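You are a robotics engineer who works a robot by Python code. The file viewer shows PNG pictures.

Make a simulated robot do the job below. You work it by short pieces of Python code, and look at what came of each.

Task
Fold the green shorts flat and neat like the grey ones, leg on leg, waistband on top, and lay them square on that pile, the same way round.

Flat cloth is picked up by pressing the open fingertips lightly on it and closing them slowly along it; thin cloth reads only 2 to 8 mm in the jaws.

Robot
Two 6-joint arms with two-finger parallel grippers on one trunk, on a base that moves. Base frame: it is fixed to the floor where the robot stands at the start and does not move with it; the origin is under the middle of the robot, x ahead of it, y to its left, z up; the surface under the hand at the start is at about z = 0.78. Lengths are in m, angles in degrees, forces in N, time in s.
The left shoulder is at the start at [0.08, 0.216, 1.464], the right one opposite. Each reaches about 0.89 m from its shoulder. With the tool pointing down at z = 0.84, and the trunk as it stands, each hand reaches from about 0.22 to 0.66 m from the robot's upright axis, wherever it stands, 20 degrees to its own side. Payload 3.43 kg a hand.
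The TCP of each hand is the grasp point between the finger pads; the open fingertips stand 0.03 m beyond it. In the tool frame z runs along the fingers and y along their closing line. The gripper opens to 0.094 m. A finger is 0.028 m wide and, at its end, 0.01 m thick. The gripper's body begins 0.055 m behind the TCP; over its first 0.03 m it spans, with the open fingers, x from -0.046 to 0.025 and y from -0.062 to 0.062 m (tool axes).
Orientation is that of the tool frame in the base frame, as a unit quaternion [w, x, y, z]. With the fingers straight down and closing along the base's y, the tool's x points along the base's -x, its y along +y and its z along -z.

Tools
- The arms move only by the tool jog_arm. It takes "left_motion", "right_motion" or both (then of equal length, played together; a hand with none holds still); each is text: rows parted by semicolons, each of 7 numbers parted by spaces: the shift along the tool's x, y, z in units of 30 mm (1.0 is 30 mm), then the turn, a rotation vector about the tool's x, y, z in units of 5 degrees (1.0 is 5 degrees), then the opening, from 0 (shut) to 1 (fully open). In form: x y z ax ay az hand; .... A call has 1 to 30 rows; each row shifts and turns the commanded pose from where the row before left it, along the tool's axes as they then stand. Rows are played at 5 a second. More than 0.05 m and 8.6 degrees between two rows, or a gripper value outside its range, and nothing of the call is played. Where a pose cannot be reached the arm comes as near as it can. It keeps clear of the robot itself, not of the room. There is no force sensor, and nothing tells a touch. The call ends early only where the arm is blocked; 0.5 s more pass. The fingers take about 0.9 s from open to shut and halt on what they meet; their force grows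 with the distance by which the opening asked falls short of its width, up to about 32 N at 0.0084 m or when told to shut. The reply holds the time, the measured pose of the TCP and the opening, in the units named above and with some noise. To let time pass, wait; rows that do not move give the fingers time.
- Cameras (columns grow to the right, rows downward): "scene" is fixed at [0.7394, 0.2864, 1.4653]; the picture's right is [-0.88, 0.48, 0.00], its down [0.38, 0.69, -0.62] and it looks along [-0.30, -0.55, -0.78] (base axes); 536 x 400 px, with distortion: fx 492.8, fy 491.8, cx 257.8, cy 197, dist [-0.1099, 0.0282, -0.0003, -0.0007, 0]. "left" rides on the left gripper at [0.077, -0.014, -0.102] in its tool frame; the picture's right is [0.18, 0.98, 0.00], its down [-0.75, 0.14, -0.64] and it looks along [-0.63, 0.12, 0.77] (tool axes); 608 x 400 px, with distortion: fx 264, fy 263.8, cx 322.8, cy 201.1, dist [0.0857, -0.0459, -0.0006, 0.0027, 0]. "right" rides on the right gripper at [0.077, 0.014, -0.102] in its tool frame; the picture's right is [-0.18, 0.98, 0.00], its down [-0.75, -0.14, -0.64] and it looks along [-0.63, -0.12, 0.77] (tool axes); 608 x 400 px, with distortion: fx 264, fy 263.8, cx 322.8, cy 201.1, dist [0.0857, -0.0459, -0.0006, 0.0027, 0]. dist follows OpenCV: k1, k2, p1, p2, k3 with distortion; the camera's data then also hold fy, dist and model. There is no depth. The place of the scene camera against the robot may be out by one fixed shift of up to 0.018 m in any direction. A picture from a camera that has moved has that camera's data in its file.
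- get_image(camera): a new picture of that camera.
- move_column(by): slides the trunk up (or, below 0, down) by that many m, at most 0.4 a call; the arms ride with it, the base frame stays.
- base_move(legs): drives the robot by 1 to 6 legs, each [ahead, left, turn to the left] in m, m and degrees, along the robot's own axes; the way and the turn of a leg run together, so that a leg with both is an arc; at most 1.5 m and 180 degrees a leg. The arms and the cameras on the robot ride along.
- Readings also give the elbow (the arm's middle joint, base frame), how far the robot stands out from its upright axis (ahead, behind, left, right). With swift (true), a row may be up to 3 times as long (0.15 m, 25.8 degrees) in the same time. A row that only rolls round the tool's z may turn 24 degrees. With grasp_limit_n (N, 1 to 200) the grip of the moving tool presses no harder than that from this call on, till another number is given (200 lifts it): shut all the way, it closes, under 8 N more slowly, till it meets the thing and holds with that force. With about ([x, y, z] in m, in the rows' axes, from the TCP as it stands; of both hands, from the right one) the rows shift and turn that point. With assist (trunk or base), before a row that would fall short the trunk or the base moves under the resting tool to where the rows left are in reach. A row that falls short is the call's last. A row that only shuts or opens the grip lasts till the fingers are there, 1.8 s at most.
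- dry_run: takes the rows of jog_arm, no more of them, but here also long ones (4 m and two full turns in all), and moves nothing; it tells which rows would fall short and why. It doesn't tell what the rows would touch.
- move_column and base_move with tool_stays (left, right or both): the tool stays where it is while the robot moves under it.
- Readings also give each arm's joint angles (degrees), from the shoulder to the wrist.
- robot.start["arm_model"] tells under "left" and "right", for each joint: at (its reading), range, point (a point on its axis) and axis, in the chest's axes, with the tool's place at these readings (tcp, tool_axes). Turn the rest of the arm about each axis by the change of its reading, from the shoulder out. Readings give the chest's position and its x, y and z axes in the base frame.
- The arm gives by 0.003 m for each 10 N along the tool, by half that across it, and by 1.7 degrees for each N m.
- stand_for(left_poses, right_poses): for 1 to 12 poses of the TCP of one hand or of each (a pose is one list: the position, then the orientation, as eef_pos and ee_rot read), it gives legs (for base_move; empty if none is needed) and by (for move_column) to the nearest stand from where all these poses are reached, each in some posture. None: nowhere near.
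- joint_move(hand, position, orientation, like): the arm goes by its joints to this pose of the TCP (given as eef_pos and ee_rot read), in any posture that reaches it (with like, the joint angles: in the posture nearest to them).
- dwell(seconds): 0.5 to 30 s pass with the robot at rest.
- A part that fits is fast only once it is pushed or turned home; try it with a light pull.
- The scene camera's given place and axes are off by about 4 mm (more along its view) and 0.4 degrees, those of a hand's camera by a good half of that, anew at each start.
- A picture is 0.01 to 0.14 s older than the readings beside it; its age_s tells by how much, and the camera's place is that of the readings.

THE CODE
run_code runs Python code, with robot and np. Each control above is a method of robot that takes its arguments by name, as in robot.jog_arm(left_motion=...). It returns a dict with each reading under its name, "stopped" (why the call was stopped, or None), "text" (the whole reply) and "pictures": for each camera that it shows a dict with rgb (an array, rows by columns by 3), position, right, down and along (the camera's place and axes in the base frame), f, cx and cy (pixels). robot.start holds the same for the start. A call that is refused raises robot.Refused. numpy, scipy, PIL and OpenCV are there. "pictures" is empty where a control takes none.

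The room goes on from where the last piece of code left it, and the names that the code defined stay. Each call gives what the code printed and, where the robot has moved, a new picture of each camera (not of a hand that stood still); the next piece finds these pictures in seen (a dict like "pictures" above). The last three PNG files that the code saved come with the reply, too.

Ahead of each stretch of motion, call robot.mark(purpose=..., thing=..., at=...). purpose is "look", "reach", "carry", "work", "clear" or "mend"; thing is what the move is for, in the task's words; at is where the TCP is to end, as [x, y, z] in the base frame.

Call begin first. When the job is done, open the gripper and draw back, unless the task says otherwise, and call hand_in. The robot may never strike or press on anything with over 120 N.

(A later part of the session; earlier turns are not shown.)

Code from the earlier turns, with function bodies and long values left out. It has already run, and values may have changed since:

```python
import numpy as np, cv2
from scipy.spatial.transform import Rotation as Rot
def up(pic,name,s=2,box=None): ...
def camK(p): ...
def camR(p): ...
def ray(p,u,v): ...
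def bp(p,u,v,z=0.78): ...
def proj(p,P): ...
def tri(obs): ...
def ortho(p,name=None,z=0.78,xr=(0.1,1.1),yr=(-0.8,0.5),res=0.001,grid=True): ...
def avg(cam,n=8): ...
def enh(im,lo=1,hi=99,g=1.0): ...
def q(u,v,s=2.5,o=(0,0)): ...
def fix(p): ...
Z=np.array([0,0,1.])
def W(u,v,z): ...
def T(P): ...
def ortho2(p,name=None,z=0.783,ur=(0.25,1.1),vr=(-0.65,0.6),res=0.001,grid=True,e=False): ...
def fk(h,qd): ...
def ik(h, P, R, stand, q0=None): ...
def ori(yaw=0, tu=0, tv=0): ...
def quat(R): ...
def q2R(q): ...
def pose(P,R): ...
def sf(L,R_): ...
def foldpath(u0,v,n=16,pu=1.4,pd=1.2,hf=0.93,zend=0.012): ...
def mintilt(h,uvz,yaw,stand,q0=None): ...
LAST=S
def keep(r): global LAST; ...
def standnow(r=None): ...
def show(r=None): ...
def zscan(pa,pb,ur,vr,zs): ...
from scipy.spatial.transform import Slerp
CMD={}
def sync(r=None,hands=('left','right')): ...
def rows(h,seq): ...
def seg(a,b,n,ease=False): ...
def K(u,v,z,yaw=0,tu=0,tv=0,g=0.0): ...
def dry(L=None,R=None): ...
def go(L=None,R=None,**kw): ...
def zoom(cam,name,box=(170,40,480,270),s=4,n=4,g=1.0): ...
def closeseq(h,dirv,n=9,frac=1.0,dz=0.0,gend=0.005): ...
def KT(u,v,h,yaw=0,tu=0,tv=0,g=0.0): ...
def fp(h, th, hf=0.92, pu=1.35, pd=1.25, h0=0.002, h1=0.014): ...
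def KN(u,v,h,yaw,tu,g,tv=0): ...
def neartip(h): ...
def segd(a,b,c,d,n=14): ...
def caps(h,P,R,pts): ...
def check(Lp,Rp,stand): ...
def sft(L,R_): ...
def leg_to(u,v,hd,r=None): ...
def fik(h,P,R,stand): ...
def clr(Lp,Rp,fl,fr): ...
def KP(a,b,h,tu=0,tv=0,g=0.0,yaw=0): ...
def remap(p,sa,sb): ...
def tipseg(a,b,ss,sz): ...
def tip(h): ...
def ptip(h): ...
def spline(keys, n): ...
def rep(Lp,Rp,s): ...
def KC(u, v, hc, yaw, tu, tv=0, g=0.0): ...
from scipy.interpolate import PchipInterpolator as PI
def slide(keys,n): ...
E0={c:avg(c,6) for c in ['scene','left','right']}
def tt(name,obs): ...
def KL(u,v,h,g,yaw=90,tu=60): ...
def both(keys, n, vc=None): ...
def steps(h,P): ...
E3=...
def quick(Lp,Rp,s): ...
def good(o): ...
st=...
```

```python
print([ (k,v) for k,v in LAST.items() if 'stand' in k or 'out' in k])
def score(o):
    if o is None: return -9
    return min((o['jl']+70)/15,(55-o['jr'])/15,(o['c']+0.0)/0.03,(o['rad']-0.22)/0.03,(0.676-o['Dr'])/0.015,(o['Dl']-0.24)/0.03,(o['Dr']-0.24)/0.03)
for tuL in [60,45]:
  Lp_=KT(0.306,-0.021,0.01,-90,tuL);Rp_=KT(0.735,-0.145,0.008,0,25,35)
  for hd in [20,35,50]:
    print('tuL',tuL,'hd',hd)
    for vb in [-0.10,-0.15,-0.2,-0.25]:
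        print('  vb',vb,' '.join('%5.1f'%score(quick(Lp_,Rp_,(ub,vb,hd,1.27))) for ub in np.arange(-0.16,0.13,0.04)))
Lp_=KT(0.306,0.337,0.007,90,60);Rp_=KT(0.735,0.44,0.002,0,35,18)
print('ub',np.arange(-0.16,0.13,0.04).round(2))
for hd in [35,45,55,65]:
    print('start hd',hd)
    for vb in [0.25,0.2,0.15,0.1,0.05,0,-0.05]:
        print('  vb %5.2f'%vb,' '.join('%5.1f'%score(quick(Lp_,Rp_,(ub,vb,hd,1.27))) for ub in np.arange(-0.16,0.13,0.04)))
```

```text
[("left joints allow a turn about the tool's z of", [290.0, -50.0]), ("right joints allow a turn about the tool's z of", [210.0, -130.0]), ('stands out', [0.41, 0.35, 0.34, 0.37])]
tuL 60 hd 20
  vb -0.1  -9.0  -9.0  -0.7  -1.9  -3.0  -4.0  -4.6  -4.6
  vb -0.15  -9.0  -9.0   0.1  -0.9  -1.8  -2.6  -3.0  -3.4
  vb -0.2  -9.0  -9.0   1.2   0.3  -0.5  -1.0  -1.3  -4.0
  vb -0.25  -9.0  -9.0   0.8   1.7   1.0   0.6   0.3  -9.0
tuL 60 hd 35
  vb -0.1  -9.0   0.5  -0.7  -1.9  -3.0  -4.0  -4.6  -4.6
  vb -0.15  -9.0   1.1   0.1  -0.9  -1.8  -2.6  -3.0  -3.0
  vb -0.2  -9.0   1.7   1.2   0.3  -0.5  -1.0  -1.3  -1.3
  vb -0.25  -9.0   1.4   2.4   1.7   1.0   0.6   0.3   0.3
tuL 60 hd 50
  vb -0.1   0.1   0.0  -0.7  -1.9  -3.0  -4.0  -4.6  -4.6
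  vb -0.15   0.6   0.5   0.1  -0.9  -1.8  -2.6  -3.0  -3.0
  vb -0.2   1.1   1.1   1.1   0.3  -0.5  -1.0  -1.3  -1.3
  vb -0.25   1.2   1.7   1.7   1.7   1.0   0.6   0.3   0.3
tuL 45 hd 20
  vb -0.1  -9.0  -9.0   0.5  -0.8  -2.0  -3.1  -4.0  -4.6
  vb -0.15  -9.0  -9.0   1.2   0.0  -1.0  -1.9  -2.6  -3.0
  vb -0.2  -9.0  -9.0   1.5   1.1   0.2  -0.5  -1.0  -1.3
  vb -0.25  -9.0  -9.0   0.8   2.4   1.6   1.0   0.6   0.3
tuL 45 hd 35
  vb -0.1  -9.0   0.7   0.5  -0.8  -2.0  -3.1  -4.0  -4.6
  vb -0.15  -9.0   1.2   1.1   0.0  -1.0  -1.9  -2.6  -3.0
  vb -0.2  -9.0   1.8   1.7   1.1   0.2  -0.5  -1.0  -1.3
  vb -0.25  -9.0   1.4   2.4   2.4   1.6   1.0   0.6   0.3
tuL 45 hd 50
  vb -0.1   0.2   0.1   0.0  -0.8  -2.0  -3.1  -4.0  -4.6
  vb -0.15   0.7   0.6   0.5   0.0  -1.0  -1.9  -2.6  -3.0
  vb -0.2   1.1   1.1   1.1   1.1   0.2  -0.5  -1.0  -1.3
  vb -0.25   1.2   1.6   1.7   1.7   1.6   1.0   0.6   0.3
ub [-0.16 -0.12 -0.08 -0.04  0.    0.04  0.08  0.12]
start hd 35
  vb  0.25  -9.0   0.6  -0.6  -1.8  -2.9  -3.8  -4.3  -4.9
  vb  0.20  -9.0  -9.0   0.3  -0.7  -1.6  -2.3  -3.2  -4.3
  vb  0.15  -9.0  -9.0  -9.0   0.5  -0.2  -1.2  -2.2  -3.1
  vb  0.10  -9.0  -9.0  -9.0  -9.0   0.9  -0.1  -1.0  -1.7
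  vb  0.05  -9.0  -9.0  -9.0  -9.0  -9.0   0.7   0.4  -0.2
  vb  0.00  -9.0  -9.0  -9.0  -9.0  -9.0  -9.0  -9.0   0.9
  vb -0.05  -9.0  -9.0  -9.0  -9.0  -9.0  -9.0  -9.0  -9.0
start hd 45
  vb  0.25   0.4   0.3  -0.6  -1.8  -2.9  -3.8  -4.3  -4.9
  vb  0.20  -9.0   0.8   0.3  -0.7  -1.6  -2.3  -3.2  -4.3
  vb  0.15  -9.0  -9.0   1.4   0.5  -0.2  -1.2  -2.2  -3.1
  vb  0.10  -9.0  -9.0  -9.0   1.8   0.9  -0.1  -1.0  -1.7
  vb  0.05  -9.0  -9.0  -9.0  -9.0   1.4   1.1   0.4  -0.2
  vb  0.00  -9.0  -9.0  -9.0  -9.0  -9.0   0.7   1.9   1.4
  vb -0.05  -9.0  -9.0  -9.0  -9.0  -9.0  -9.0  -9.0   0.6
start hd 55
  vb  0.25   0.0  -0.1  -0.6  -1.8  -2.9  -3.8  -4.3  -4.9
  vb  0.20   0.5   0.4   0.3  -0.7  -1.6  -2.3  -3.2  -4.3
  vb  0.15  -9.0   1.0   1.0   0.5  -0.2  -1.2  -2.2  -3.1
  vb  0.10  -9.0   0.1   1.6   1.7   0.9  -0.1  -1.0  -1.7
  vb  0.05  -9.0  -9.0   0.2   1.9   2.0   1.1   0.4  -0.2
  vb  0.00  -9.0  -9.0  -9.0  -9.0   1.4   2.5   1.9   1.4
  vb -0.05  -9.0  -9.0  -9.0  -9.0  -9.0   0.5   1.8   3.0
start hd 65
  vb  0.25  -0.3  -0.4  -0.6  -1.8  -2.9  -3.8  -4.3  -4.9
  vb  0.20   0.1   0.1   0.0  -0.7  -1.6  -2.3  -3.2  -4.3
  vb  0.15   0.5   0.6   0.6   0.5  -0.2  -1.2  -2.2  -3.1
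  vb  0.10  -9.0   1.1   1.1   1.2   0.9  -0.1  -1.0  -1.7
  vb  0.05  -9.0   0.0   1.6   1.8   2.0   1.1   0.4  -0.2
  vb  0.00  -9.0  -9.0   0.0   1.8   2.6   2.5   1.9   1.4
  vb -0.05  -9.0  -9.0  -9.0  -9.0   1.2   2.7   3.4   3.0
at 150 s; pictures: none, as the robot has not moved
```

```python
print(robot.start['stands out'])
print('ub       ',np.arange(-0.16,0.13,0.04).round(2))
for tuL in [30,15]:
  Lp_=KT(0.306,-0.021,0.012,-90,tuL);Rp_=KT(0.735,-0.145,0.008,0,25,35)
  for hd in [15,30,45]:
    print('tuL',tuL,'hd',hd)
    for vb in [0,-0.05,-0.10,-0.15]:
        print('  vb %5.2f'%vb,' '.join('%5.1f'%score(quick(Lp_,Rp_,(ub,vb,hd,1.27))) for ub in np.arange(-0.16,0.13,0.04)))
print(quick(KT(0.306,-0.021,0.012,-90,30),Rp_,(-0.08,-0.1,30,1.27)))
print(quick(KT(0.306,-0.021,0.012,-90,45),Rp_,(-0.09,-0.14,28,1.27)))
# base outline seen from the scene camera
S=fix(E0['scene'])
for z in [0.15,0.2,0.25,0.3]:
    print(z,[ (T(bp(S,*q(x,y),z))[:2]-np.array([-0.097,0.146])).round(2).tolist() for x,y in [(1040,655),(1075,635),(1130,633),(1230,660),(1338,700)]])
```

```text
[0.55, 0.33, 0.3, 0.3]
ub        [-0.16 -0.12 -0.08 -0.04  0.    0.04  0.08  0.12]
tuL 30 hd 15
  vb  0.00  -9.0  -9.0   0.6   0.3  -1.0  -2.3  -3.6  -4.9
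  vb -0.05  -9.0  -9.0   1.1   0.3  -1.0  -2.3  -3.6  -4.9
  vb -0.10  -9.0  -9.0   1.1   0.7  -0.5  -1.7  -2.9  -3.8
  vb -0.15  -9.0  -9.0   0.9   1.4   0.3  -0.8  -1.7  -2.5
tuL 30 hd 30
  vb  0.00  -9.0   0.3   0.1  -0.2  -1.0  -2.3  -3.6  -4.9
  vb -0.05  -9.0   0.7   0.5   0.2  -1.0  -2.3  -3.6  -4.9
  vb -0.10  -9.0   1.1   1.0   0.7  -0.5  -1.7  -2.9  -3.8
  vb -0.15  -9.0   1.3   1.5   1.3   0.3  -0.8  -1.7  -2.5
tuL 30 hd 45
  vb  0.00  -9.0  -0.3  -0.5  -0.7  -1.0  -2.3  -3.6  -4.9
  vb -0.05   0.2   0.1  -0.1  -0.3  -1.0  -2.3  -3.6  -4.9
  vb -0.10   0.6   0.5   0.4   0.2  -0.5  -1.7  -2.9  -3.8
  vb -0.15   0.9   0.9   0.8   0.7   0.3  -0.8  -1.7  -2.5
tuL 15 hd 15
  vb  0.00  -9.0  -9.0   0.8   0.8   0.5  -0.5  -1.8  -3.1
  vb -0.05  -9.0  -9.0   1.1   1.2   0.9  -0.4  -1.7  -3.1
  vb -0.10  -9.0  -9.0   1.1   1.7   1.3  -0.0  -1.2  -2.4
  vb -0.15  -9.0  -9.0   0.9   2.3   1.9   0.7  -0.3  -1.3
tuL 15 hd 30
  vb  0.00  -9.0   0.6   0.4   0.2  -0.1  -0.5  -1.8  -3.1
  vb -0.05  -9.0   0.9   0.8   0.6   0.3  -0.4  -1.7  -3.1
  vb -0.10  -9.0   1.3   1.2   1.0   0.8  -0.0  -1.2  -2.4
  vb -0.15  -9.0   1.3   1.7   1.5   1.4   0.7  -0.3  -1.3
tuL 15 hd 45
  vb  0.00  -9.0  -0.1  -0.2  -0.4  -0.6  -0.8  -1.8  -3.1
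  vb -0.05   0.2   0.2   0.1  -0.0  -0.2  -0.4  -1.7  -3.1
  vb -0.10   0.6   0.6   0.5   0.4   0.3  -0.0  -1.2  -2.4
  vb -0.15   0.9   1.0   1.0   0.9   0.8   0.7  -0.3  -1.3
{'c': np.float64(0.14520484115534443), 'jl': np.float64(-55.66135888972106), 'jr': np.float64(-32.14806306958394), 'Dl': np.float64(0.4377132197632855), 'Dr': np.float64(0.6207295437005909), 'rad': np.float64(0.27988077818957136), 'pl': np.float64(85.24348926386928), 'pr': np.float64(69.10539092772687)}
{'c': np.float64(0.1842165702821081), 'jl': np.float64(-50.66360708067191), 'jr': np.float64(-25.32631339817661), 'Dl': np.float64(0.4207936355536389), 'Dr': np.float64(0.6342060356051175), 'rad': np.float64(0.2588103280117696), 'pl': np.float64(64.16335879142451), 'pr': np.float64(64.42169122366973)}
0.15 [[0.09, -0.32], [0.04, -0.34], [-0.03, -0.33], [-0.14, -0.27], [-0.26, -0.19]]
0.2 [[0.12, -0.29], [0.06, -0.31], [-0.0, -0.3], [-0.11, -0.24], [-0.22, -0.17]]
0.25 [[0.14, -0.26], [0.09, -0.28], [0.02, -0.27], [-0.08, -0.22], [-0.18, -0.15]]
0.3 [[0.16, -0.24], [0.11, -0.25], [0.05, -0.25], [-0.05, -0.19], [-0.15, -0.13]]
at 150 s; pictures: none, as the robot has not moved
```

```python
def sfok(Ls,Rs,stand):
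    cur=standnow();dz=cur[3]-stand[3]
    def cv(p):
        P,Rm=remap(p,stand,cur)[:2];x,y,z,w=Rot.from_matrix(Rm).as_quat();return [float(a) for a in [*(P+Z*dz),w,x,y,z]]
    kw={}
    if Ls: kw['left_poses']=[cv(p) for p in Ls]
    if Rs: kw['right_poses']=[cv(p) for p in Rs]
    r=robot.stand_for(**kw);return r['legs'],r['by']
S0=(-0.02,0.10,44,1.295);S1=(-0.07,-0.115,29,1.295)
keys0=[(KT(0.306,0.337,0.007,90,60),KT(0.735,0.44,0.002,0,35,18)),(KT(0.306,0.337,0.007,90,60),KC(0.745,-0.15,0.001,0,35)),(KT(0.306,0.30,0.095,0,50),KT(0.735,0.35,0.17,0,35,10))]
keys1=[(KT(0.306,0.02,0.095,0,45),KT(0.735,-0.04,0.17,0,35,20)),(KT(0.306,-0.021,0.012,-90,35),KT(0.735,-0.145,0.008,0,25,35))]
for s,ks in [(S0,keys0),(S1,keys1)]:
    for a,b in ks:
        o=quick(a,b,s);print(None if o is None else {k:round(float(x),2) for k,x in o.items()},sfok([a],[b],s));rep(a,b,s)
print([ (T(remap(p,S0,S1)[0]+0.03*remap(p,S0,S1)[1][:,2])).round(3) for p in keys0[2]])
```

```text
{'c': 0.17, 'jl': -36.98, 'jr': -1.36, 'Dl': 0.45, 'Dr': 0.65, 'rad': 0.26, 'pl': 30.1, 'pr': 48.94} ([[0.075, 0.0, 0.0]], -0.1)
True 0.198 [-37. -22.   0. 111.  12. -30.  76.] [  1.  37.   0.  48. -16. -49.  55.] elb [-0.21  0.3   0.94] [0.37 0.17 1.03]
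{'c': 0.25, 'jl': -36.98, 'jr': -63.55, 'Dl': 0.45, 'Dr': 0.55, 'rad': 0.26, 'pl': 30.1, 'pr': 68.2} ([], 0.0)
True 0.307 [-37. -22.   0. 111.  12. -30.  76.] [ 64.  15.   0.  86.  12. -68. -21.] elb [-0.21  0.3   0.94] [ 0.31 -0.04  0.96]
{'c': 0.1, 'jl': -46.53, 'jr': -6.55, 'Dl': 0.36, 'Dr': 0.54, 'rad': 0.25, 'pl': 62.78, 'pr': 86.59} ([], 0.0)
True 0.133 [-47. -17.   0. 129.  -2. -63.   3.] [  7.  33.   0.  88. -14. -87.  37.] elb [-0.18  0.31  0.94] [0.37 0.14 1.01]
{'c': 0.11, 'jl': -49.67, 'jr': -11.21, 'Dl': 0.36, 'Dr': 0.55, 'rad': 0.25, 'pl': 73.85, 'pr': 79.71} ([], 0.0)
True 0.141 [-50. -12.   0. 128. -15. -74.  19.] [ 11.  32.   0.  87.   5. -80.  25.] elb [-0.14  0.13  0.93] [ 0.32 -0.2   1.01]
{'c': 0.17, 'jl': -54.77, 'jr': -29.23, 'Dl': 0.44, 'Dr': 0.63, 'rad': 0.26, 'pl': 74.55, 'pr': 64.98} ([[0.075, -0.075, 0.0]], 0.0)
True 0.171 [-55.  -7.   0. 113. -15. -75. -64.] [ 29.  30.   0.  60.  35. -65.  -0.] elb [-0.11  0.12  0.93] [ 0.32 -0.27  1.  ]
[array([ 0.297, -0.006,  0.875]), array([ 0.724, -0.069,  0.95 ])]
at 150 s; pictures: scene
```

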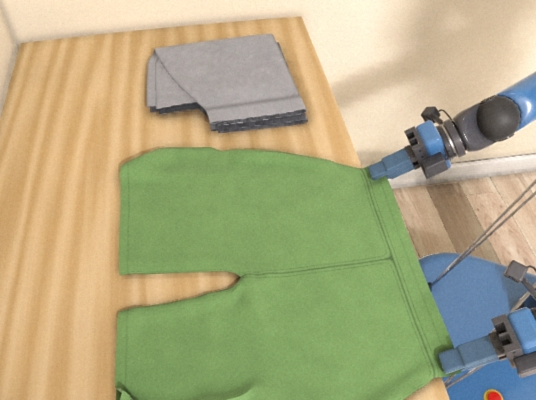

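```python
def dryat(h,poses,stand):
    cur=standnow();dz=cur[3]-stand[3];seq=[]
    for p in poses:
        P,Rm,g=remap(p,stand,cur);seq.append((P+Z*dz,Rm,g))
    r=robot.dry_run(**{h+'_motion':rows(h,seq)});return r['text']
print(sfok([keys0[0][0]],None,S0),sfok(None,[keys0[0][1]],S0))
print(sfok([keys1[1][0]],None,S1),sfok(None,[keys1[1][1]],S1))
print(dryat('right',[keys0[2][1],keys0[0][1]],S0))
print(dryat('left',[keys0[0][0],keys0[2][0]],S0))
print(dryat('left',[remap(keys0[0][0],S0,S1),keys1[0][0],KT(0.306,-0.005,0.05,-45,40),keys1[1][0]],S1))
for s in [(-0.09,-0.115,22,1.295),(-0.08,-0.14,24,1.295),(-0.10,-0.12,26,1.27),(-0.06,-0.14,24,1.295)]:
    print(s,[sfok([KT(0.306,-0.021,0.012,-90,t)],None,s) for t in (25,35,45)],sfok(None,[keys1[1][1]],s))
```

```text
([], 0.0) ([[0.075, 0.0, 0.0]], -0.1)
([], 0.0) ([[0.075, -0.075, 0.0]], 0.0)
every row is in reach
every row is in reach
every row is in reach
(-0.09, -0.115, 22, 1.295) [([], 0.0), ([], 0.0), ([], 0.0)] ([[0.15, 0.0, 0.0]], 0.0)
(-0.08, -0.14, 24, 1.295) [([], 0.0), ([], 0.0), ([], 0.0)] ([[0.075, 0.0, 0.0]], -0.1)
(-0.1, -0.12, 26, 1.27) [([], 0.0), ([], 0.0), ([], 0.0)] ([[0.075, 0.0, 0.0]], -0.1)
(-0.06, -0.14, 24, 1.295) [([], 0.0), ([], 0.0), ([], 0.0)] ([[0.075, 0.0, 0.0]], -0.1)
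at 150 s; pictures: scene
```

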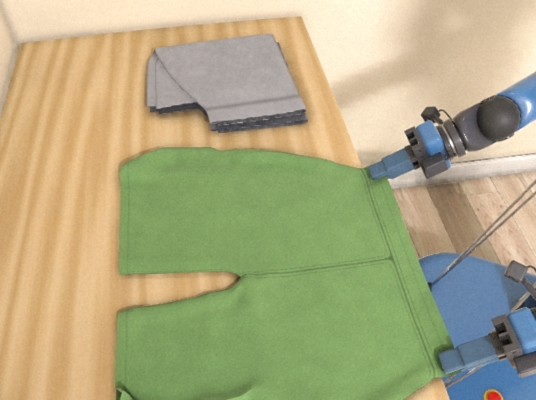

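```python
a=CMD['right']
Rp=[(a[0],a[1],0.028)]
Rp+=spline([Rp[-1],KT(0.303,-0.065,0.012,90,60,g=.028),KT(0.33,-0.085,0.075,80,56,g=.02),KT(0.47,-0.08,0.12,45,46,g=0.01),KT(0.61,-0.06,0.10,12,38,g=0.0),KT(0.70,-0.05,0.065,0,35,g=0)],20)
print(steps('right',Rp));d=dry(None,Rp)
if 'every row' in d['text']:
    robot.mark(purpose='mend',thing='green shorts',at=[float(x) for x in Rp[-1][0]])
    r=go(None,Rp)
    E4={c:avg(c,4) for c in ['scene','right']}
    up(E4['right'],'r.png',2.5)
```

```text
(np.float64(0.0541), np.float64(10.9))
every row is in reach
Traceback (most recent call last):
  File "code84", line 8, in <module>
    r=go(None,Rp)
  File "code11", line 31, in go
    r=keep(robot.jog_arm(**kw))
           ~~~~~~~~~~~~~^^^^^^
Refused: row 11 steps farther than a row can; nothing moved
at 150 s; pictures: scene
```

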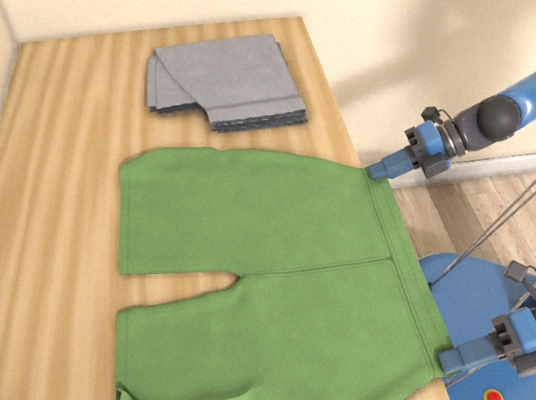

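```python
from scipy.spatial.transform import RotationSpline
def curve(keys,N=400):
    tp=np.array([k[0]+0.03*k[1][:,2] for k in keys]);t=np.arange(len(keys))/(len(keys)-1)
    f=PI(t,tp);sl=Slerp(t,Rot.from_matrix([k[1] for k in keys]));s=np.linspace(0,1,N+1);Rm=sl(s).as_matrix()
    return f(s)-0.03*Rm[:,:,2],Rm,np.interp(s,t,[k[2] for k in keys])
def path(L=None,R=None,vmax=0.04,wmax=7.0,ease=(1,1),start=None):
    ks={h:[(start or CMD)[h]]+list(k) for h,k in (('left',L),('right',R)) if k}
    cs={h:curve(k) for h,k in ks.items()};c=np.full(400,1e-4)
    for P,Rm,g in cs.values():
        c=np.maximum(c,np.linalg.norm(np.diff(P,axis=0),axis=1)/vmax)
        c=np.maximum(c,np.degrees(Rot.from_matrix(np.einsum('nji,njk->nik',Rm[:-1],Rm[1:])).magnitude())/wmax)
        c=np.maximum(c,np.abs(np.diff(g))/0.018)
    C=np.r_[0,np.cumsum(c)];n=int(np.ceil(C[-1]+0.85*ease[0]+0.85*ease[1]));w=np.ones(n)
    if ease[0] and n>2: w[0]=0.4;w[1]=min(w[1],0.75)
    if ease[1] and n>2: w[-1]=0.4;w[-2]=min(w[-2],0.75)
    idx=np.clip(np.round(np.interp(np.cumsum(w)/w.sum()*C[-1],C,np.arange(401))).astype(int),0,400);idx[-1]=400
    o={h:[(P[i],Rm[i],float(g[i])) for i in idx] for h,(P,Rm,g) in cs.items()}
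    return o.get('left'),o.get('right')
def run(L=None,R=None,purpose='work',**kw):
    for h,P in (('left',L),('right',R)):
        if P:
            m,a=steps(h,P)
            if m>0.05 or a>8.6 or len(P)>30: print('too long',h,m,a,len(P));return None
    k={}
    if L: k['left_motion']=rows('left',L)
    if R: k['right_motion']=rows('right',R)
    d=robot.dry_run(**k)
    if 'every row is in reach' not in d['text'] or 'short' in d['text']: print(d['text']);return None
    robot.mark(purpose=purpose,thing='green shorts',at=[float(x) for x in (R or L)[-1][0]])
    return go(L,R,**kw)
a=CMD['right'];o=(a[0],a[1],0.028)
_,Rp=path(None,[KT(0.303,-0.065,0.012,90,60,g=.028),KT(0.33,-0.085,0.075,80,56,g=.02),KT(0.47,-0.08,0.12,45,46,g=0.01),KT(0.61,-0.06,0.10,12,38,g=0.0),KT(0.70,-0.05,0.065,0,35,g=0)],vmax=0.045,wmax=8,start={'right':o})
r=run(None,[o]+Rp,'mend')
E4={c:avg(c,4) for c in ['scene','right']}
up(E4['right'],'r.png',2.5)
```

```text
t 154.6 stopped None stand [-0.097  0.146 -0.3    1.295]
  left [0.2804 0.3367 0.8023] open 0.0033 z [ 0.866 -0.001 -0.5  ] x [-0. -1.  0.] [-12.4, -36.7, 0.0, 119.2, -25.7, -25.3, 119.9]
  right [ 0.6833 -0.0494  0.8685] open 0.0 z [ 0.572 -0.001 -0.82 ] x [-0.82 -0.   -0.57] [-1.9, 40.8, 0.0, 54.3, -1.4, -60.2, 2.2]
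  err left [ 0.0003 -0.0003  0.0003]
  err right [ 0.0005  0.0006 -0.0011]
at 155 s; pictures: scene, right, r.png
```

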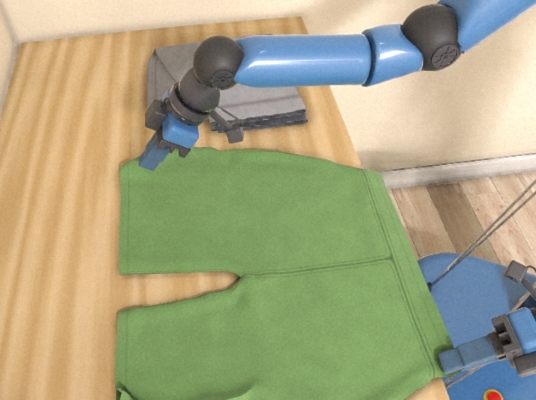

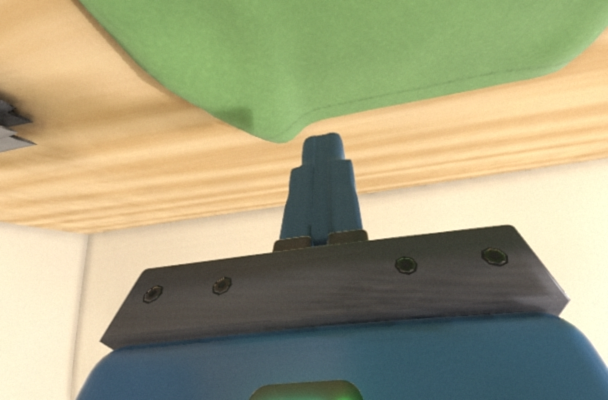

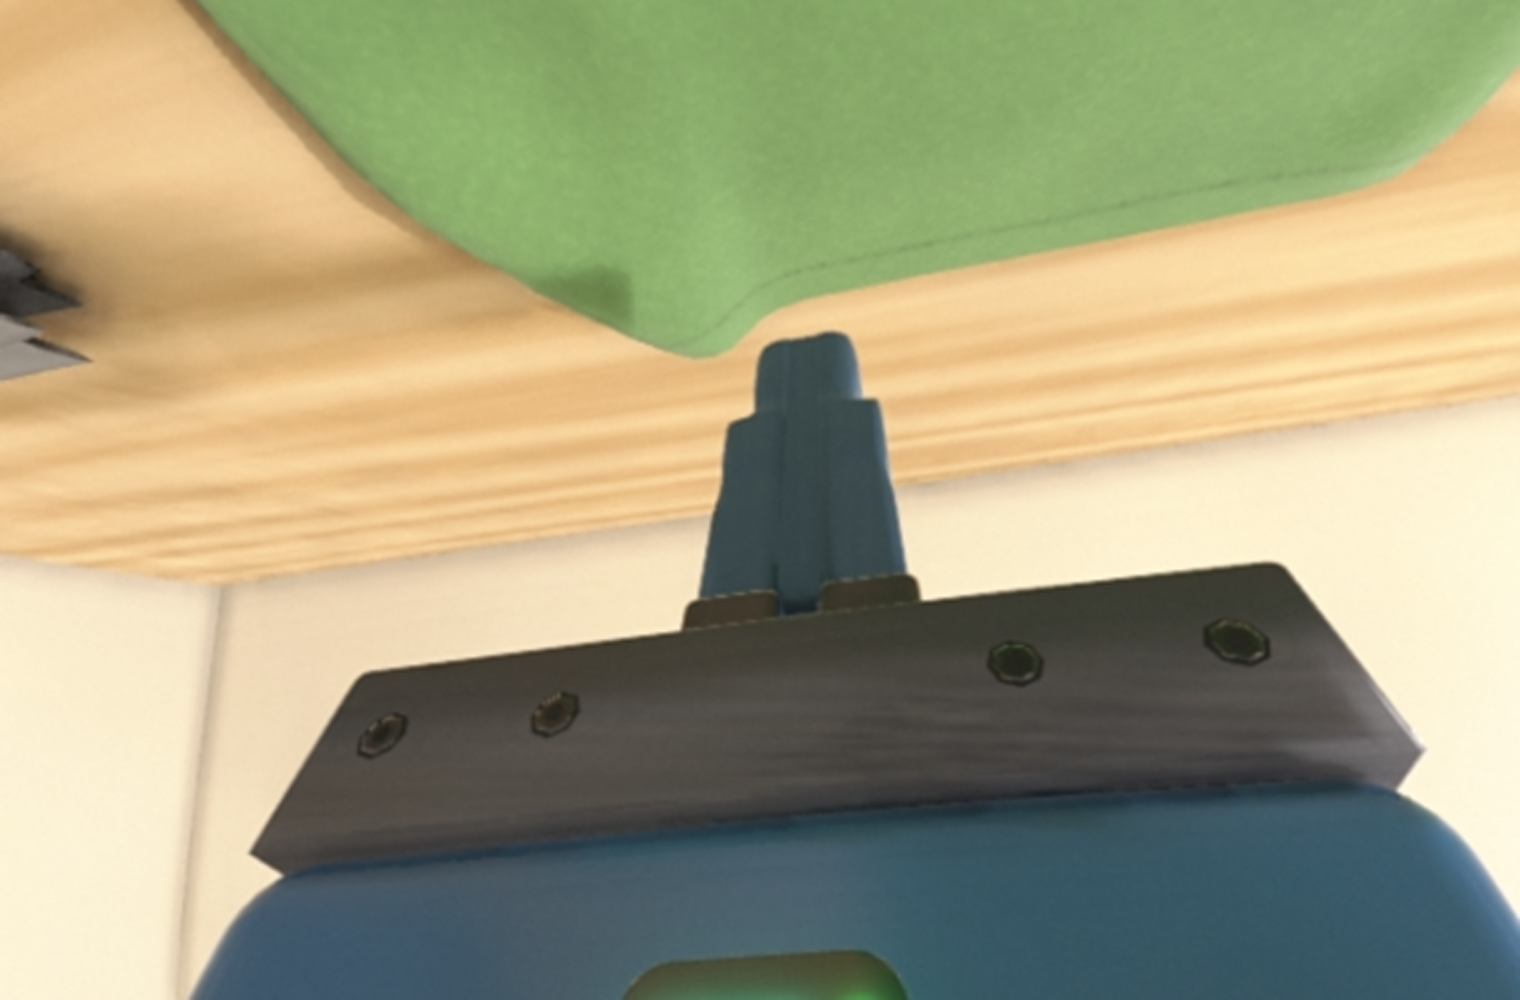

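```python
S=fix(E3['scene'])
tt('loop top',[(S,*q(303,417)),(E4['right'],*q(703,357))])
tt('fold start',[(S,*q(395,372)),(E4['right'],*q(385,195))])
tt('inner hem',[(S,*q(299,686)),(E4['right'],*q(1405,175))])
for s in np.linspace(0,1,5):
    st_=tuple(np.array(standnow())*(1-s)+np.array(S0)*s);rep(CMD['left'],CMD['right'],st_);print('   ',sfok([CMD['left']],None,st_))
print(leg_to(*S0[:3]))
```

```text
loop top [ 0.7495 -0.0875  0.0233] [0.0008 0.0008]
fold start [ 0.6862 -0.1453  0.0015] [0.0002 0.0002]
inner hem [0.7523 0.121  0.0039] [0.0001 0.0001]
True 0.321 [-11. -37.   0. 119. -24. -25. 118.] [ -2.  41.   0.  54.  -1. -60.   2.] elb [-0.2   0.4   0.98] [ 0.25 -0.06  1.05]
    ([], 0.0)
True 0.318 [-20. -33.   0. 118. -19. -26. 112.] [  9.  29.   0.  75.  -1. -69.   1.] elb [-0.21  0.39  0.97] [ 0.25 -0.06  1.  ]
    ([], 0.0)
True 0.302 [-27. -30.   0. 116. -10. -27. 102.] [ 22.  20.   0.  90.   0. -74.  -0.] elb [-0.21  0.37  0.96] [ 0.25 -0.05  0.97]
    ([], 0.0)
True 0.283 [-33. -26.   0. 114.   1. -28.  89.] [ 36.  12.   0. 100.   2. -78.  -3.] elb [-0.21  0.34  0.95] [ 0.26 -0.03  0.95]
    ([], 0.0)
True 0.26 [-37. -22.   0. 111.  12. -30.  76.] [ 52.   6.   0. 108.   4. -80.  -7.] elb [-0.21  0.3   0.94] [ 0.26 -0.01  0.94]
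    ([], 0.0)
[0.056116004109366124, -0.07330678352130708, 44.3]
at 155 s; pictures: scene
```

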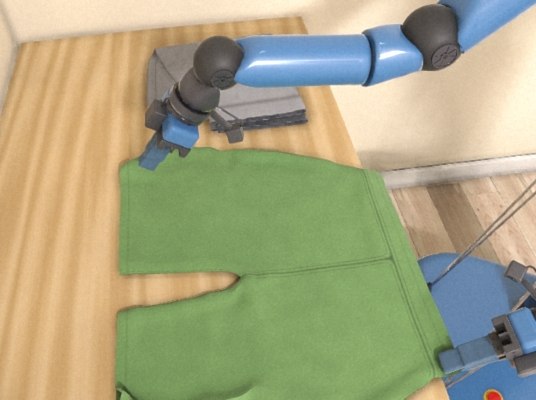

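```python
robot.mark(purpose='mend',thing='green shorts',at=[float(x) for x in CMD['right'][0]])
r=keep(robot.base_move(legs=[leg_to(*S0[:3])],tool_stays='both'));show(r)
for h in CMD: print(h,(T(r[h+'_eef_pos'])-T(CMD[h][0])).round(4))
sync(r);print(r['stands out'])
```

```text
t 161.5 stopped None stand [-2.000e-02  1.040e-01  4.420e+01  1.295e+00]
  left [0.2805 0.3374 0.8023] open 0.0033 z [ 0.864  0.001 -0.504] x [ 0. -1.  0.] [-37.9, -21.6, 0.0, 111.2, 10.6, -30.5, 77.8]
  right [ 0.6833 -0.0501  0.8684] open 0.0 z [ 0.575  0.001 -0.818] x [-0.82 -0.   -0.58] [52.4, 6.5, 0.0, 107.9, 4.8, -79.5, -7.6]
left [0.0005 0.0004 0.0003]
right [ 0.0005 -0.0001 -0.0012]
[0.42, 0.4, 0.38, 0.63]
at 162 s; pictures: scene
```

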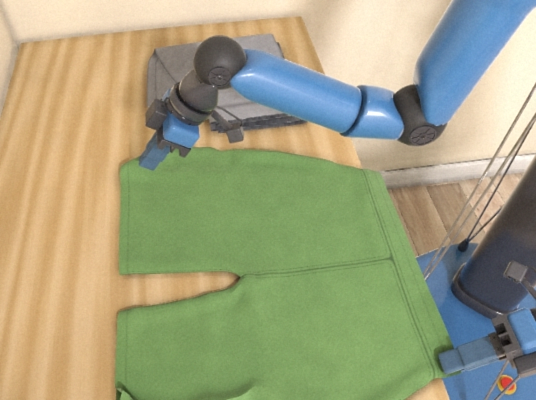

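```python
_,A=path(None,[KC(0.733,-0.035,0.02,0,28),KC(0.737,-0.032,0.0014,0,25)],vmax=0.025)
B=seg(A[-1],KC(0.722,0.018,0.0014,0,25),6,True)
r=run(None,A+B,'mend')
E4={c:avg(c,4) for c in ['scene','right']}
up(E4['right'],'r.png',2);up(E4['scene'],'s.png',4,(80,100,330,330))
```

```text
t 164.0 stopped None stand [-2.000e-02  1.040e-01  4.420e+01  1.295e+00]
  left [0.28   0.3375 0.8025] open 0.0033 z [ 0.864  0.001 -0.504] x [ 0. -1.  0.] [-37.9, -21.6, 0.0, 111.2, 10.5, -30.4, 77.8]
  right [0.709  0.0178 0.8149] open 0.0 z [ 0.426  0.    -0.905] x [-0.9  -0.   -0.43] [42.4, 13.3, 0.0, 92.1, -0.8, -80.3, 1.7]
  err left [-0.0006  0.0001  0.0002]
  err right [-0.0003 -0.0002  0.0012]
at 164 s; pictures: scene, right, r.png, s.png
```

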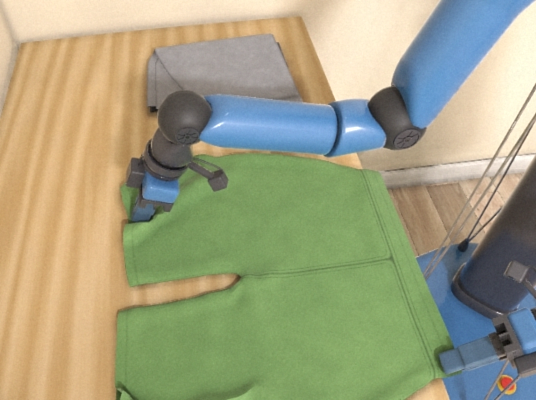

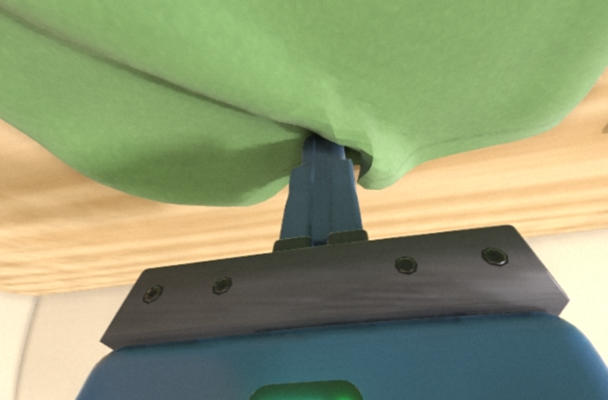

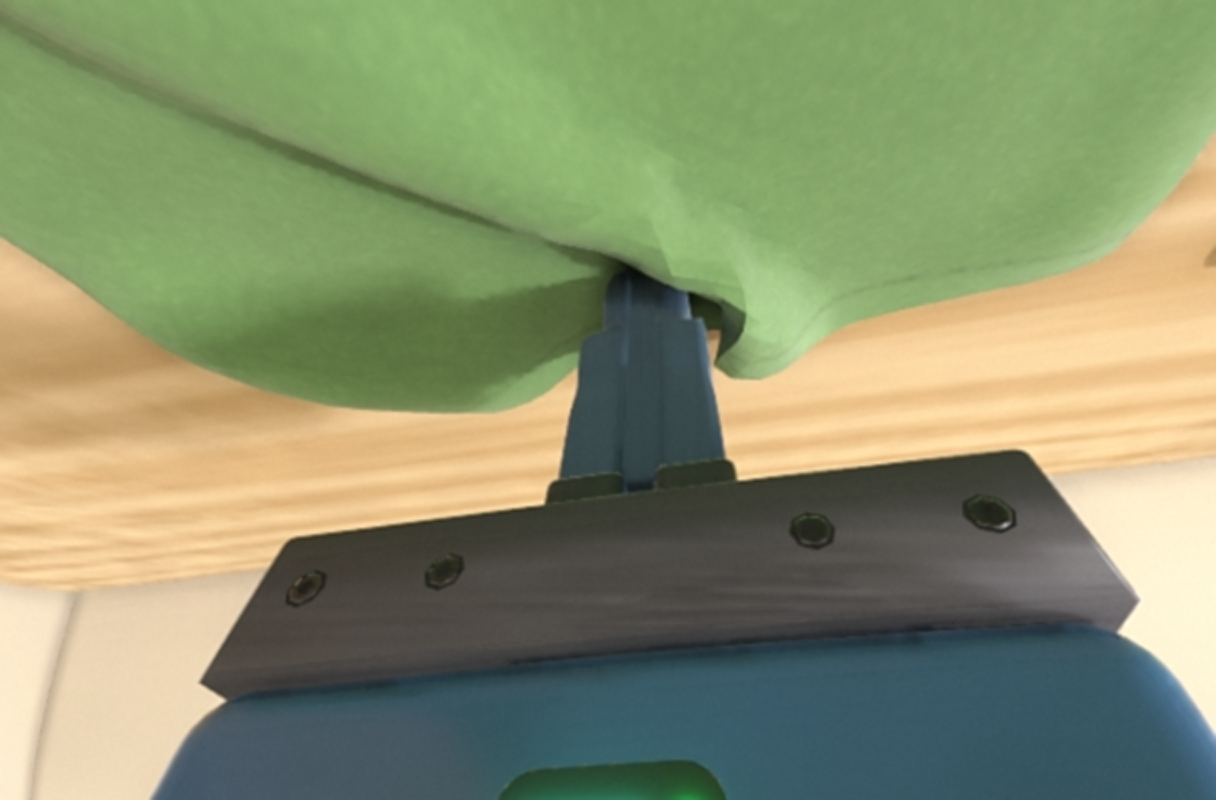

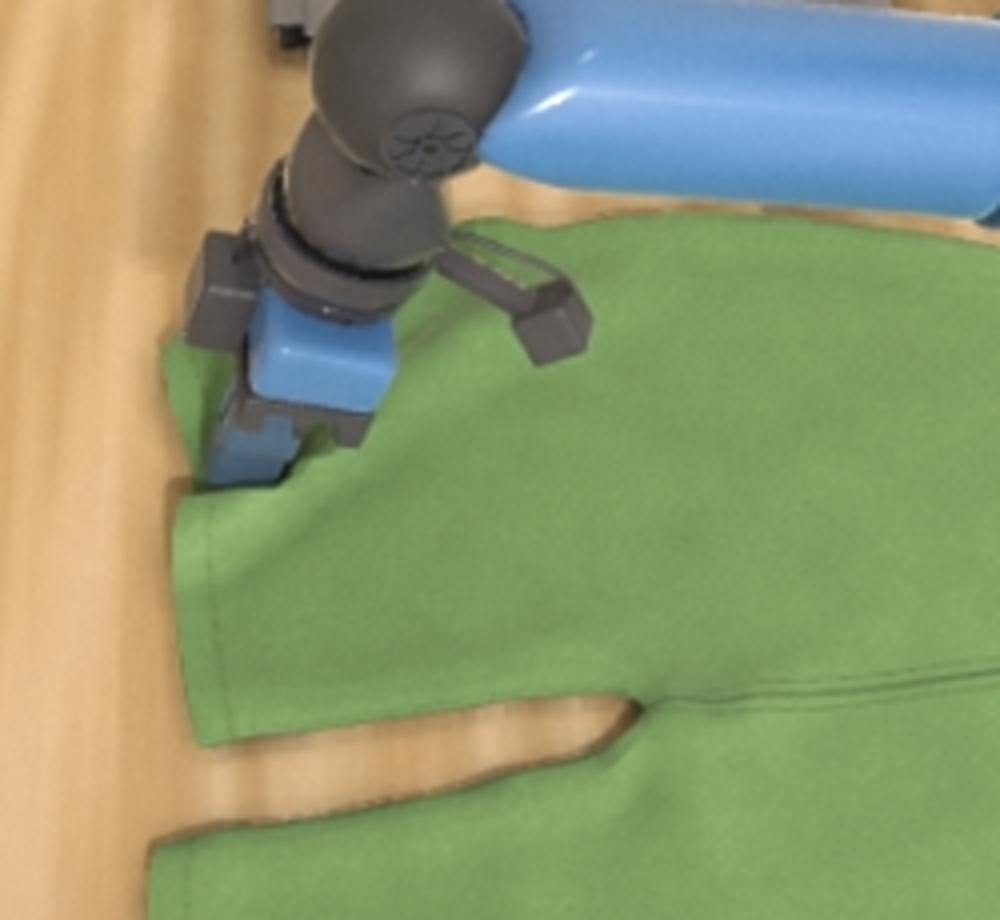

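```python
S=fix(E4['scene'])
tt('loop top',[(S,*q(163,345,4,(80,100))),(E4['right'],*q(497,411,2))])
for x,y in [(0,238),(80,285),(150,340),(260,392),(380,410)]:
    print([ (T(bp(E4['right'],*q(x,y,2),0.78+h))[:2]).round(3).tolist() for h in (0.003,0.012,0.02)])
zoom('right','r.png',box=(0,80,330,260),s=4,n=8);
```

```text
loop top [ 0.75   -0.0417  0.0194] [0.0036 0.0036]
[[0.662, -0.113], [0.656, -0.099], [0.65, -0.086]]
[[0.68, -0.113], [0.672, -0.099], [0.664, -0.086]]
[[0.703, -0.12], [0.693, -0.105], [0.684, -0.092]]
[[0.738, -0.118], [0.724, -0.103], [0.712, -0.09]]
[[0.763, -0.091], [0.747, -0.079], [0.732, -0.068]]
at 164 s; pictures: r.png
```

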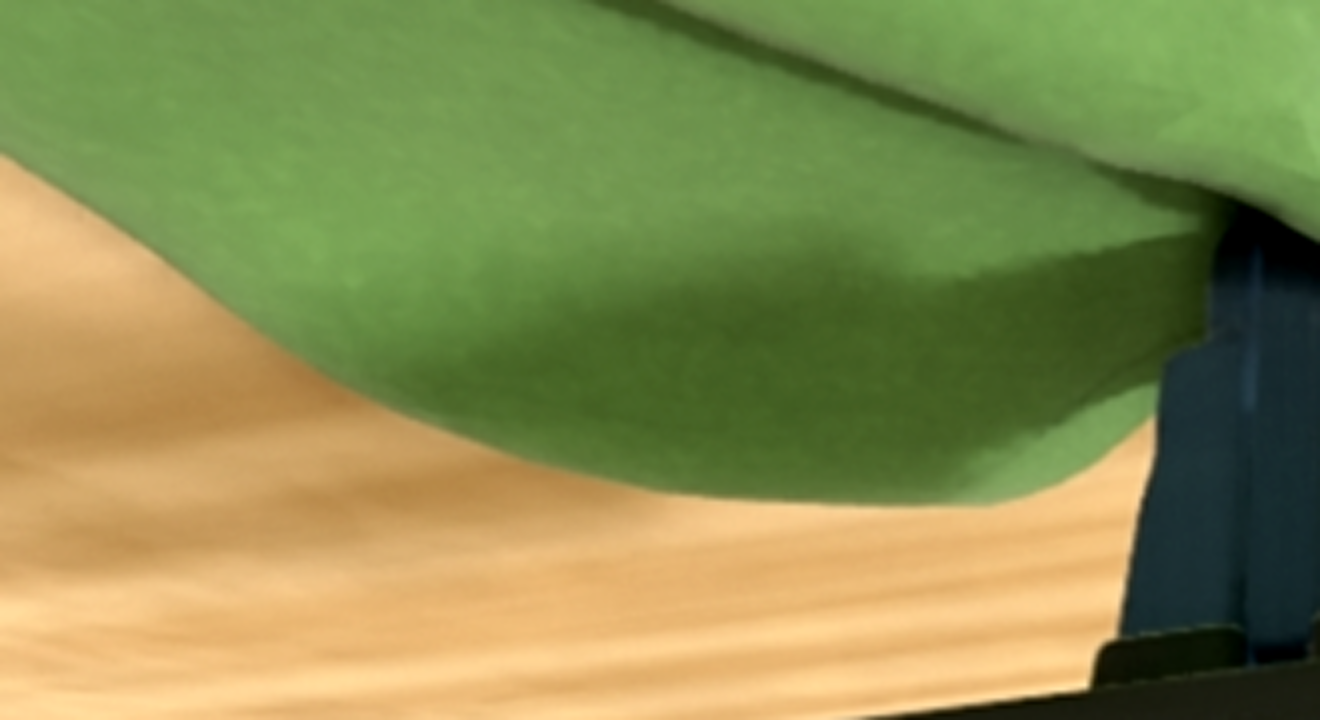

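```python
B=seg(CMD['right'],KC(0.717,0.046,0.0014,0,25),4,True)
r=run(None,B,'mend')
E4={c:avg(c,4) for c in ['scene','right']}
up(E4['right'],'r.png',2);up(E4['scene'],'s.png',4,(80,100,330,330))
```

```text
t 165.2 stopped None stand [-2.000e-02  1.040e-01  4.420e+01  1.295e+00]
  left [0.28   0.3375 0.8024] open 0.0033 z [ 0.864  0.001 -0.504] x [ 0. -1.  0.] [-37.9, -21.6, 0.0, 111.2, 10.6, -30.5, 77.8]
  right [0.7039 0.0462 0.815 ] open 0.0 z [ 0.426  0.    -0.905] x [-0.9  -0.   -0.43] [38.6, 12.8, 0.0, 92.9, -2.4, -80.6, 5.4]
  err left [-0.0005  0.0001  0.0001]
  err right [-0.0004  0.0002  0.0013]
at 165 s; pictures: scene, right, r.png, s.png
```

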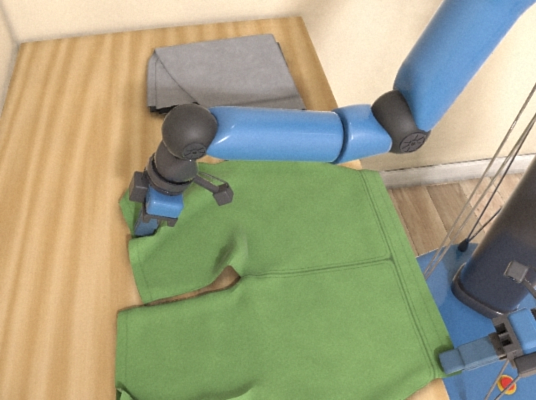

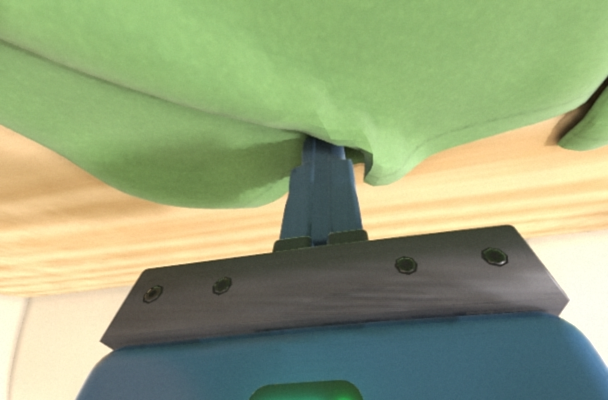

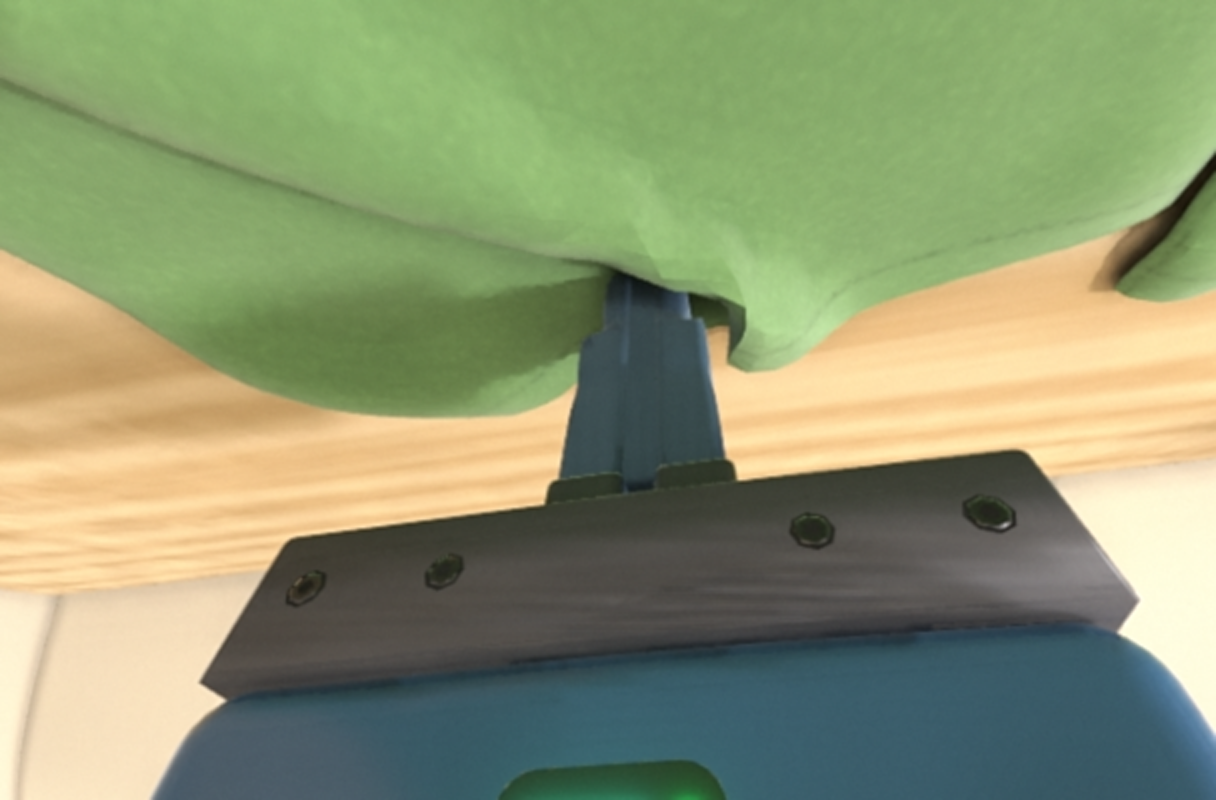

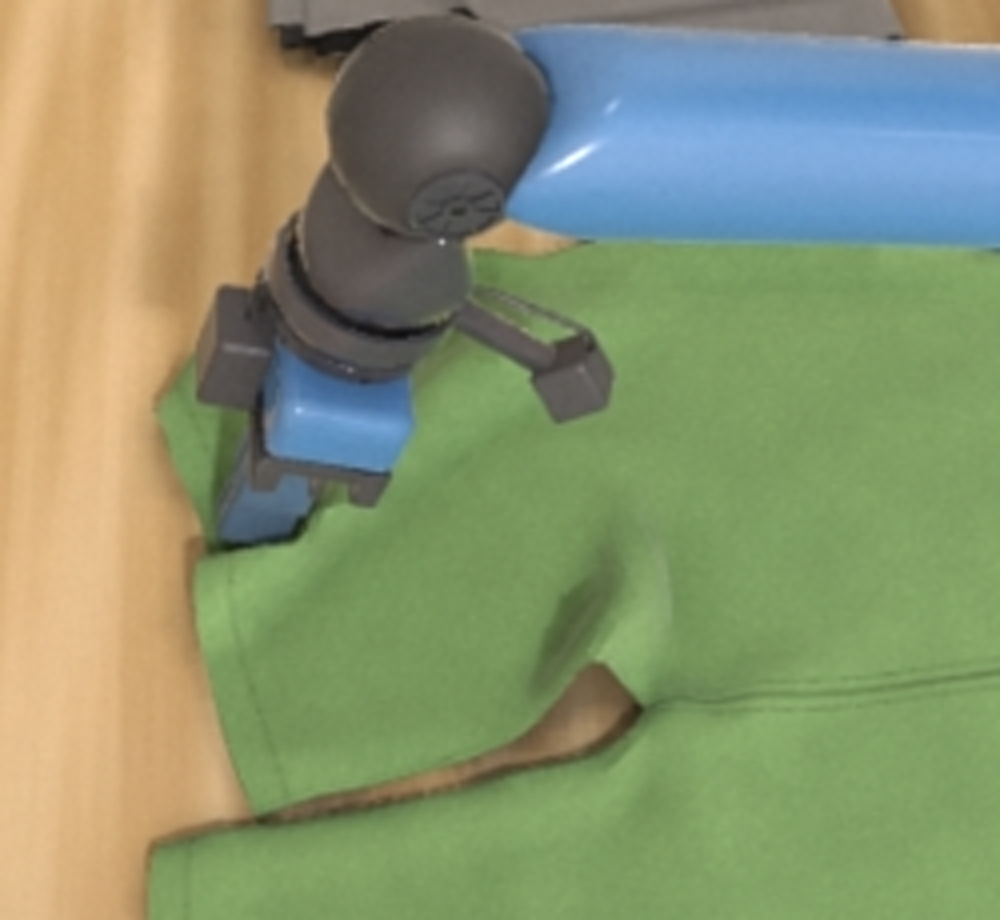

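```python
S=fix(E4['scene'])
tt('loop top',[(S,*q(156,405,4,(80,100))),(E4['right'],*q(520,413,2))])
tt('loop top b',[(S,*q(156,405,4,(80,100))),(E4['right'],*q(450,417,2))])
for x,y in [(0,250),(90,292),(190,355),(260,395),(350,413),(450,417),(520,413),(570,385)]:
    print([ (T(bp(E4['right'],*q(x,y,2),0.78+h))[:2]).round(3).tolist() for h in (0.003,0.012,0.02,0.026)])
for x,y in [(156,405),(195,360),(210,530),(470,250)]:
    print('s',[ (T(bp(S,*q(x,y,4,(80,100)),0.78+h))[:2]).round(3).tolist() for h in (0.003,0.012,0.02,0.026)])
zoom('scene','s.png',box=(100,170,190,260),s=10,n=10);
```

```text
loop top [ 0.7524 -0.0088  0.0182] [0.0042 0.0042]
loop top b [ 0.7554 -0.0288  0.0088] [0.0052 0.0052]
[[0.66, -0.089], [0.653, -0.074], [0.647, -0.061], [0.643, -0.051]]
[[0.677, -0.085], [0.669, -0.071], [0.661, -0.058], [0.656, -0.049]]
[[0.708, -0.089], [0.696, -0.075], [0.686, -0.061], [0.679, -0.052]]
[[0.735, -0.091], [0.721, -0.076], [0.709, -0.063], [0.699, -0.053]]
[[0.757, -0.074], [0.741, -0.061], [0.726, -0.049], [0.715, -0.041]]
[[0.772, -0.043], [0.755, -0.033], [0.739, -0.024], [0.727, -0.017]]
[[0.778, -0.016], [0.76, -0.008], [0.743, -0.002], [0.731, 0.003]]
[[0.761, 0.01], [0.744, 0.015], [0.729, 0.02], [0.718, 0.023]]
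s [[0.757, -0.027], [0.755, -0.019], [0.753, -0.013], [0.751, -0.008]]
s [[0.74, -0.05], [0.738, -0.042], [0.736, -0.035], [0.735, -0.03]]
s [[0.733, 0.043], [0.731, 0.05], [0.729, 0.055], [0.728, 0.06]]
s [[0.615, -0.097], [0.614, -0.089], [0.614, -0.081], [0.614, -0.076]]
at 165 s; pictures: s.png
```

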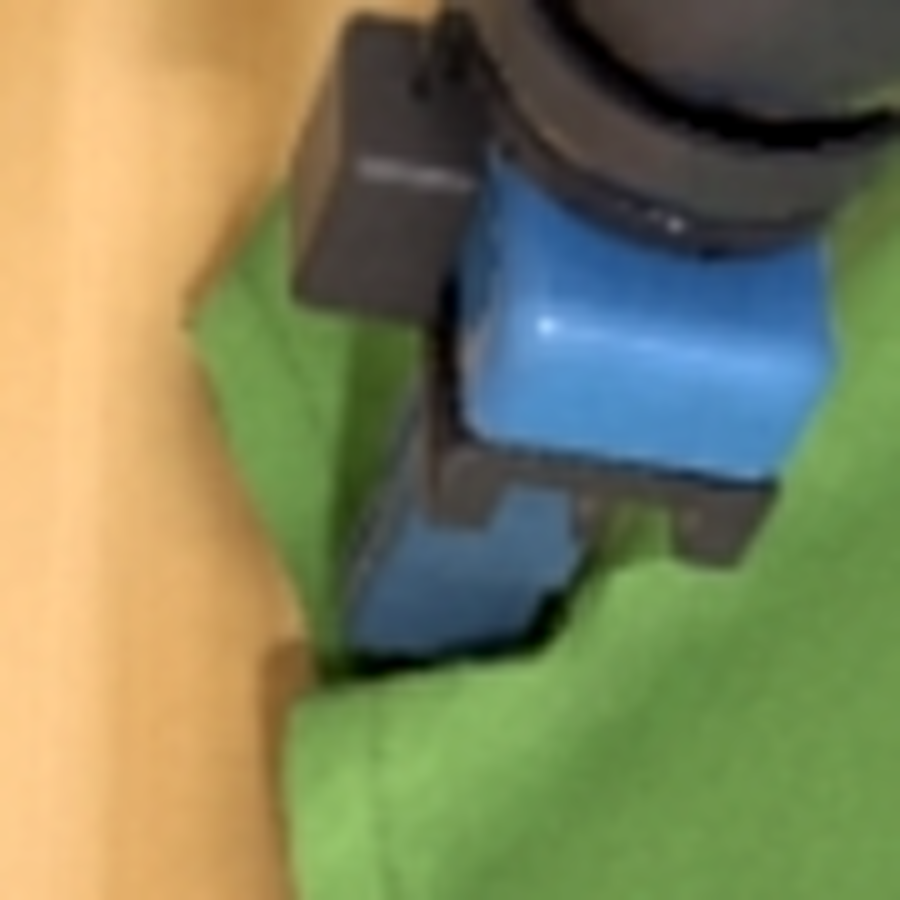

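```python
_,A=path(None,[KT(0.712,0.036,0.03,10,19,g=0.012),KT(0.695,0.0,0.032,34,5,g=0.036),KT(0.690,-0.004,0.012,40,0,g=0.036),KT(0.690,-0.004,0.0008,40,0,g=0.036)],vmax=0.025)
P_,R_,_=A[-1]
A+=[(P_,R_,g) for g in [0.031,0.026,0.021,0.016,0.012,0.008,0.004,0.004]]
r=run(None,A,'mend')
E4={c:avg(c,4) for c in ['scene','right']}
up(E4['right'],'r.png',2);up(E4['scene'],'s.png',4,(80,100,330,330))
```

```text
t 169.5 stopped None stand [-2.000e-02  1.040e-01  4.420e+01  1.295e+00]
  left [0.28   0.3376 0.8024] open 0.0033 z [ 0.864  0.001 -0.504] x [ 0. -1.  0.] [-37.9, -21.6, 0.0, 111.2, 10.6, -30.4, 77.8]
  right [ 0.6898 -0.0043  0.8128] open 0.0078 z [ 0.002  0.001 -1.   ] x [-0.76 -0.64 -0.  ] [45.2, 24.8, 0.0, 78.3, 0.0, -103.0, -41.1]
  err left [-0.0005  0.0002  0.0001]
  err right [-0.0002 -0.0003  0.002 ]
at 170 s; pictures: scene, right, r.png, s.png
```

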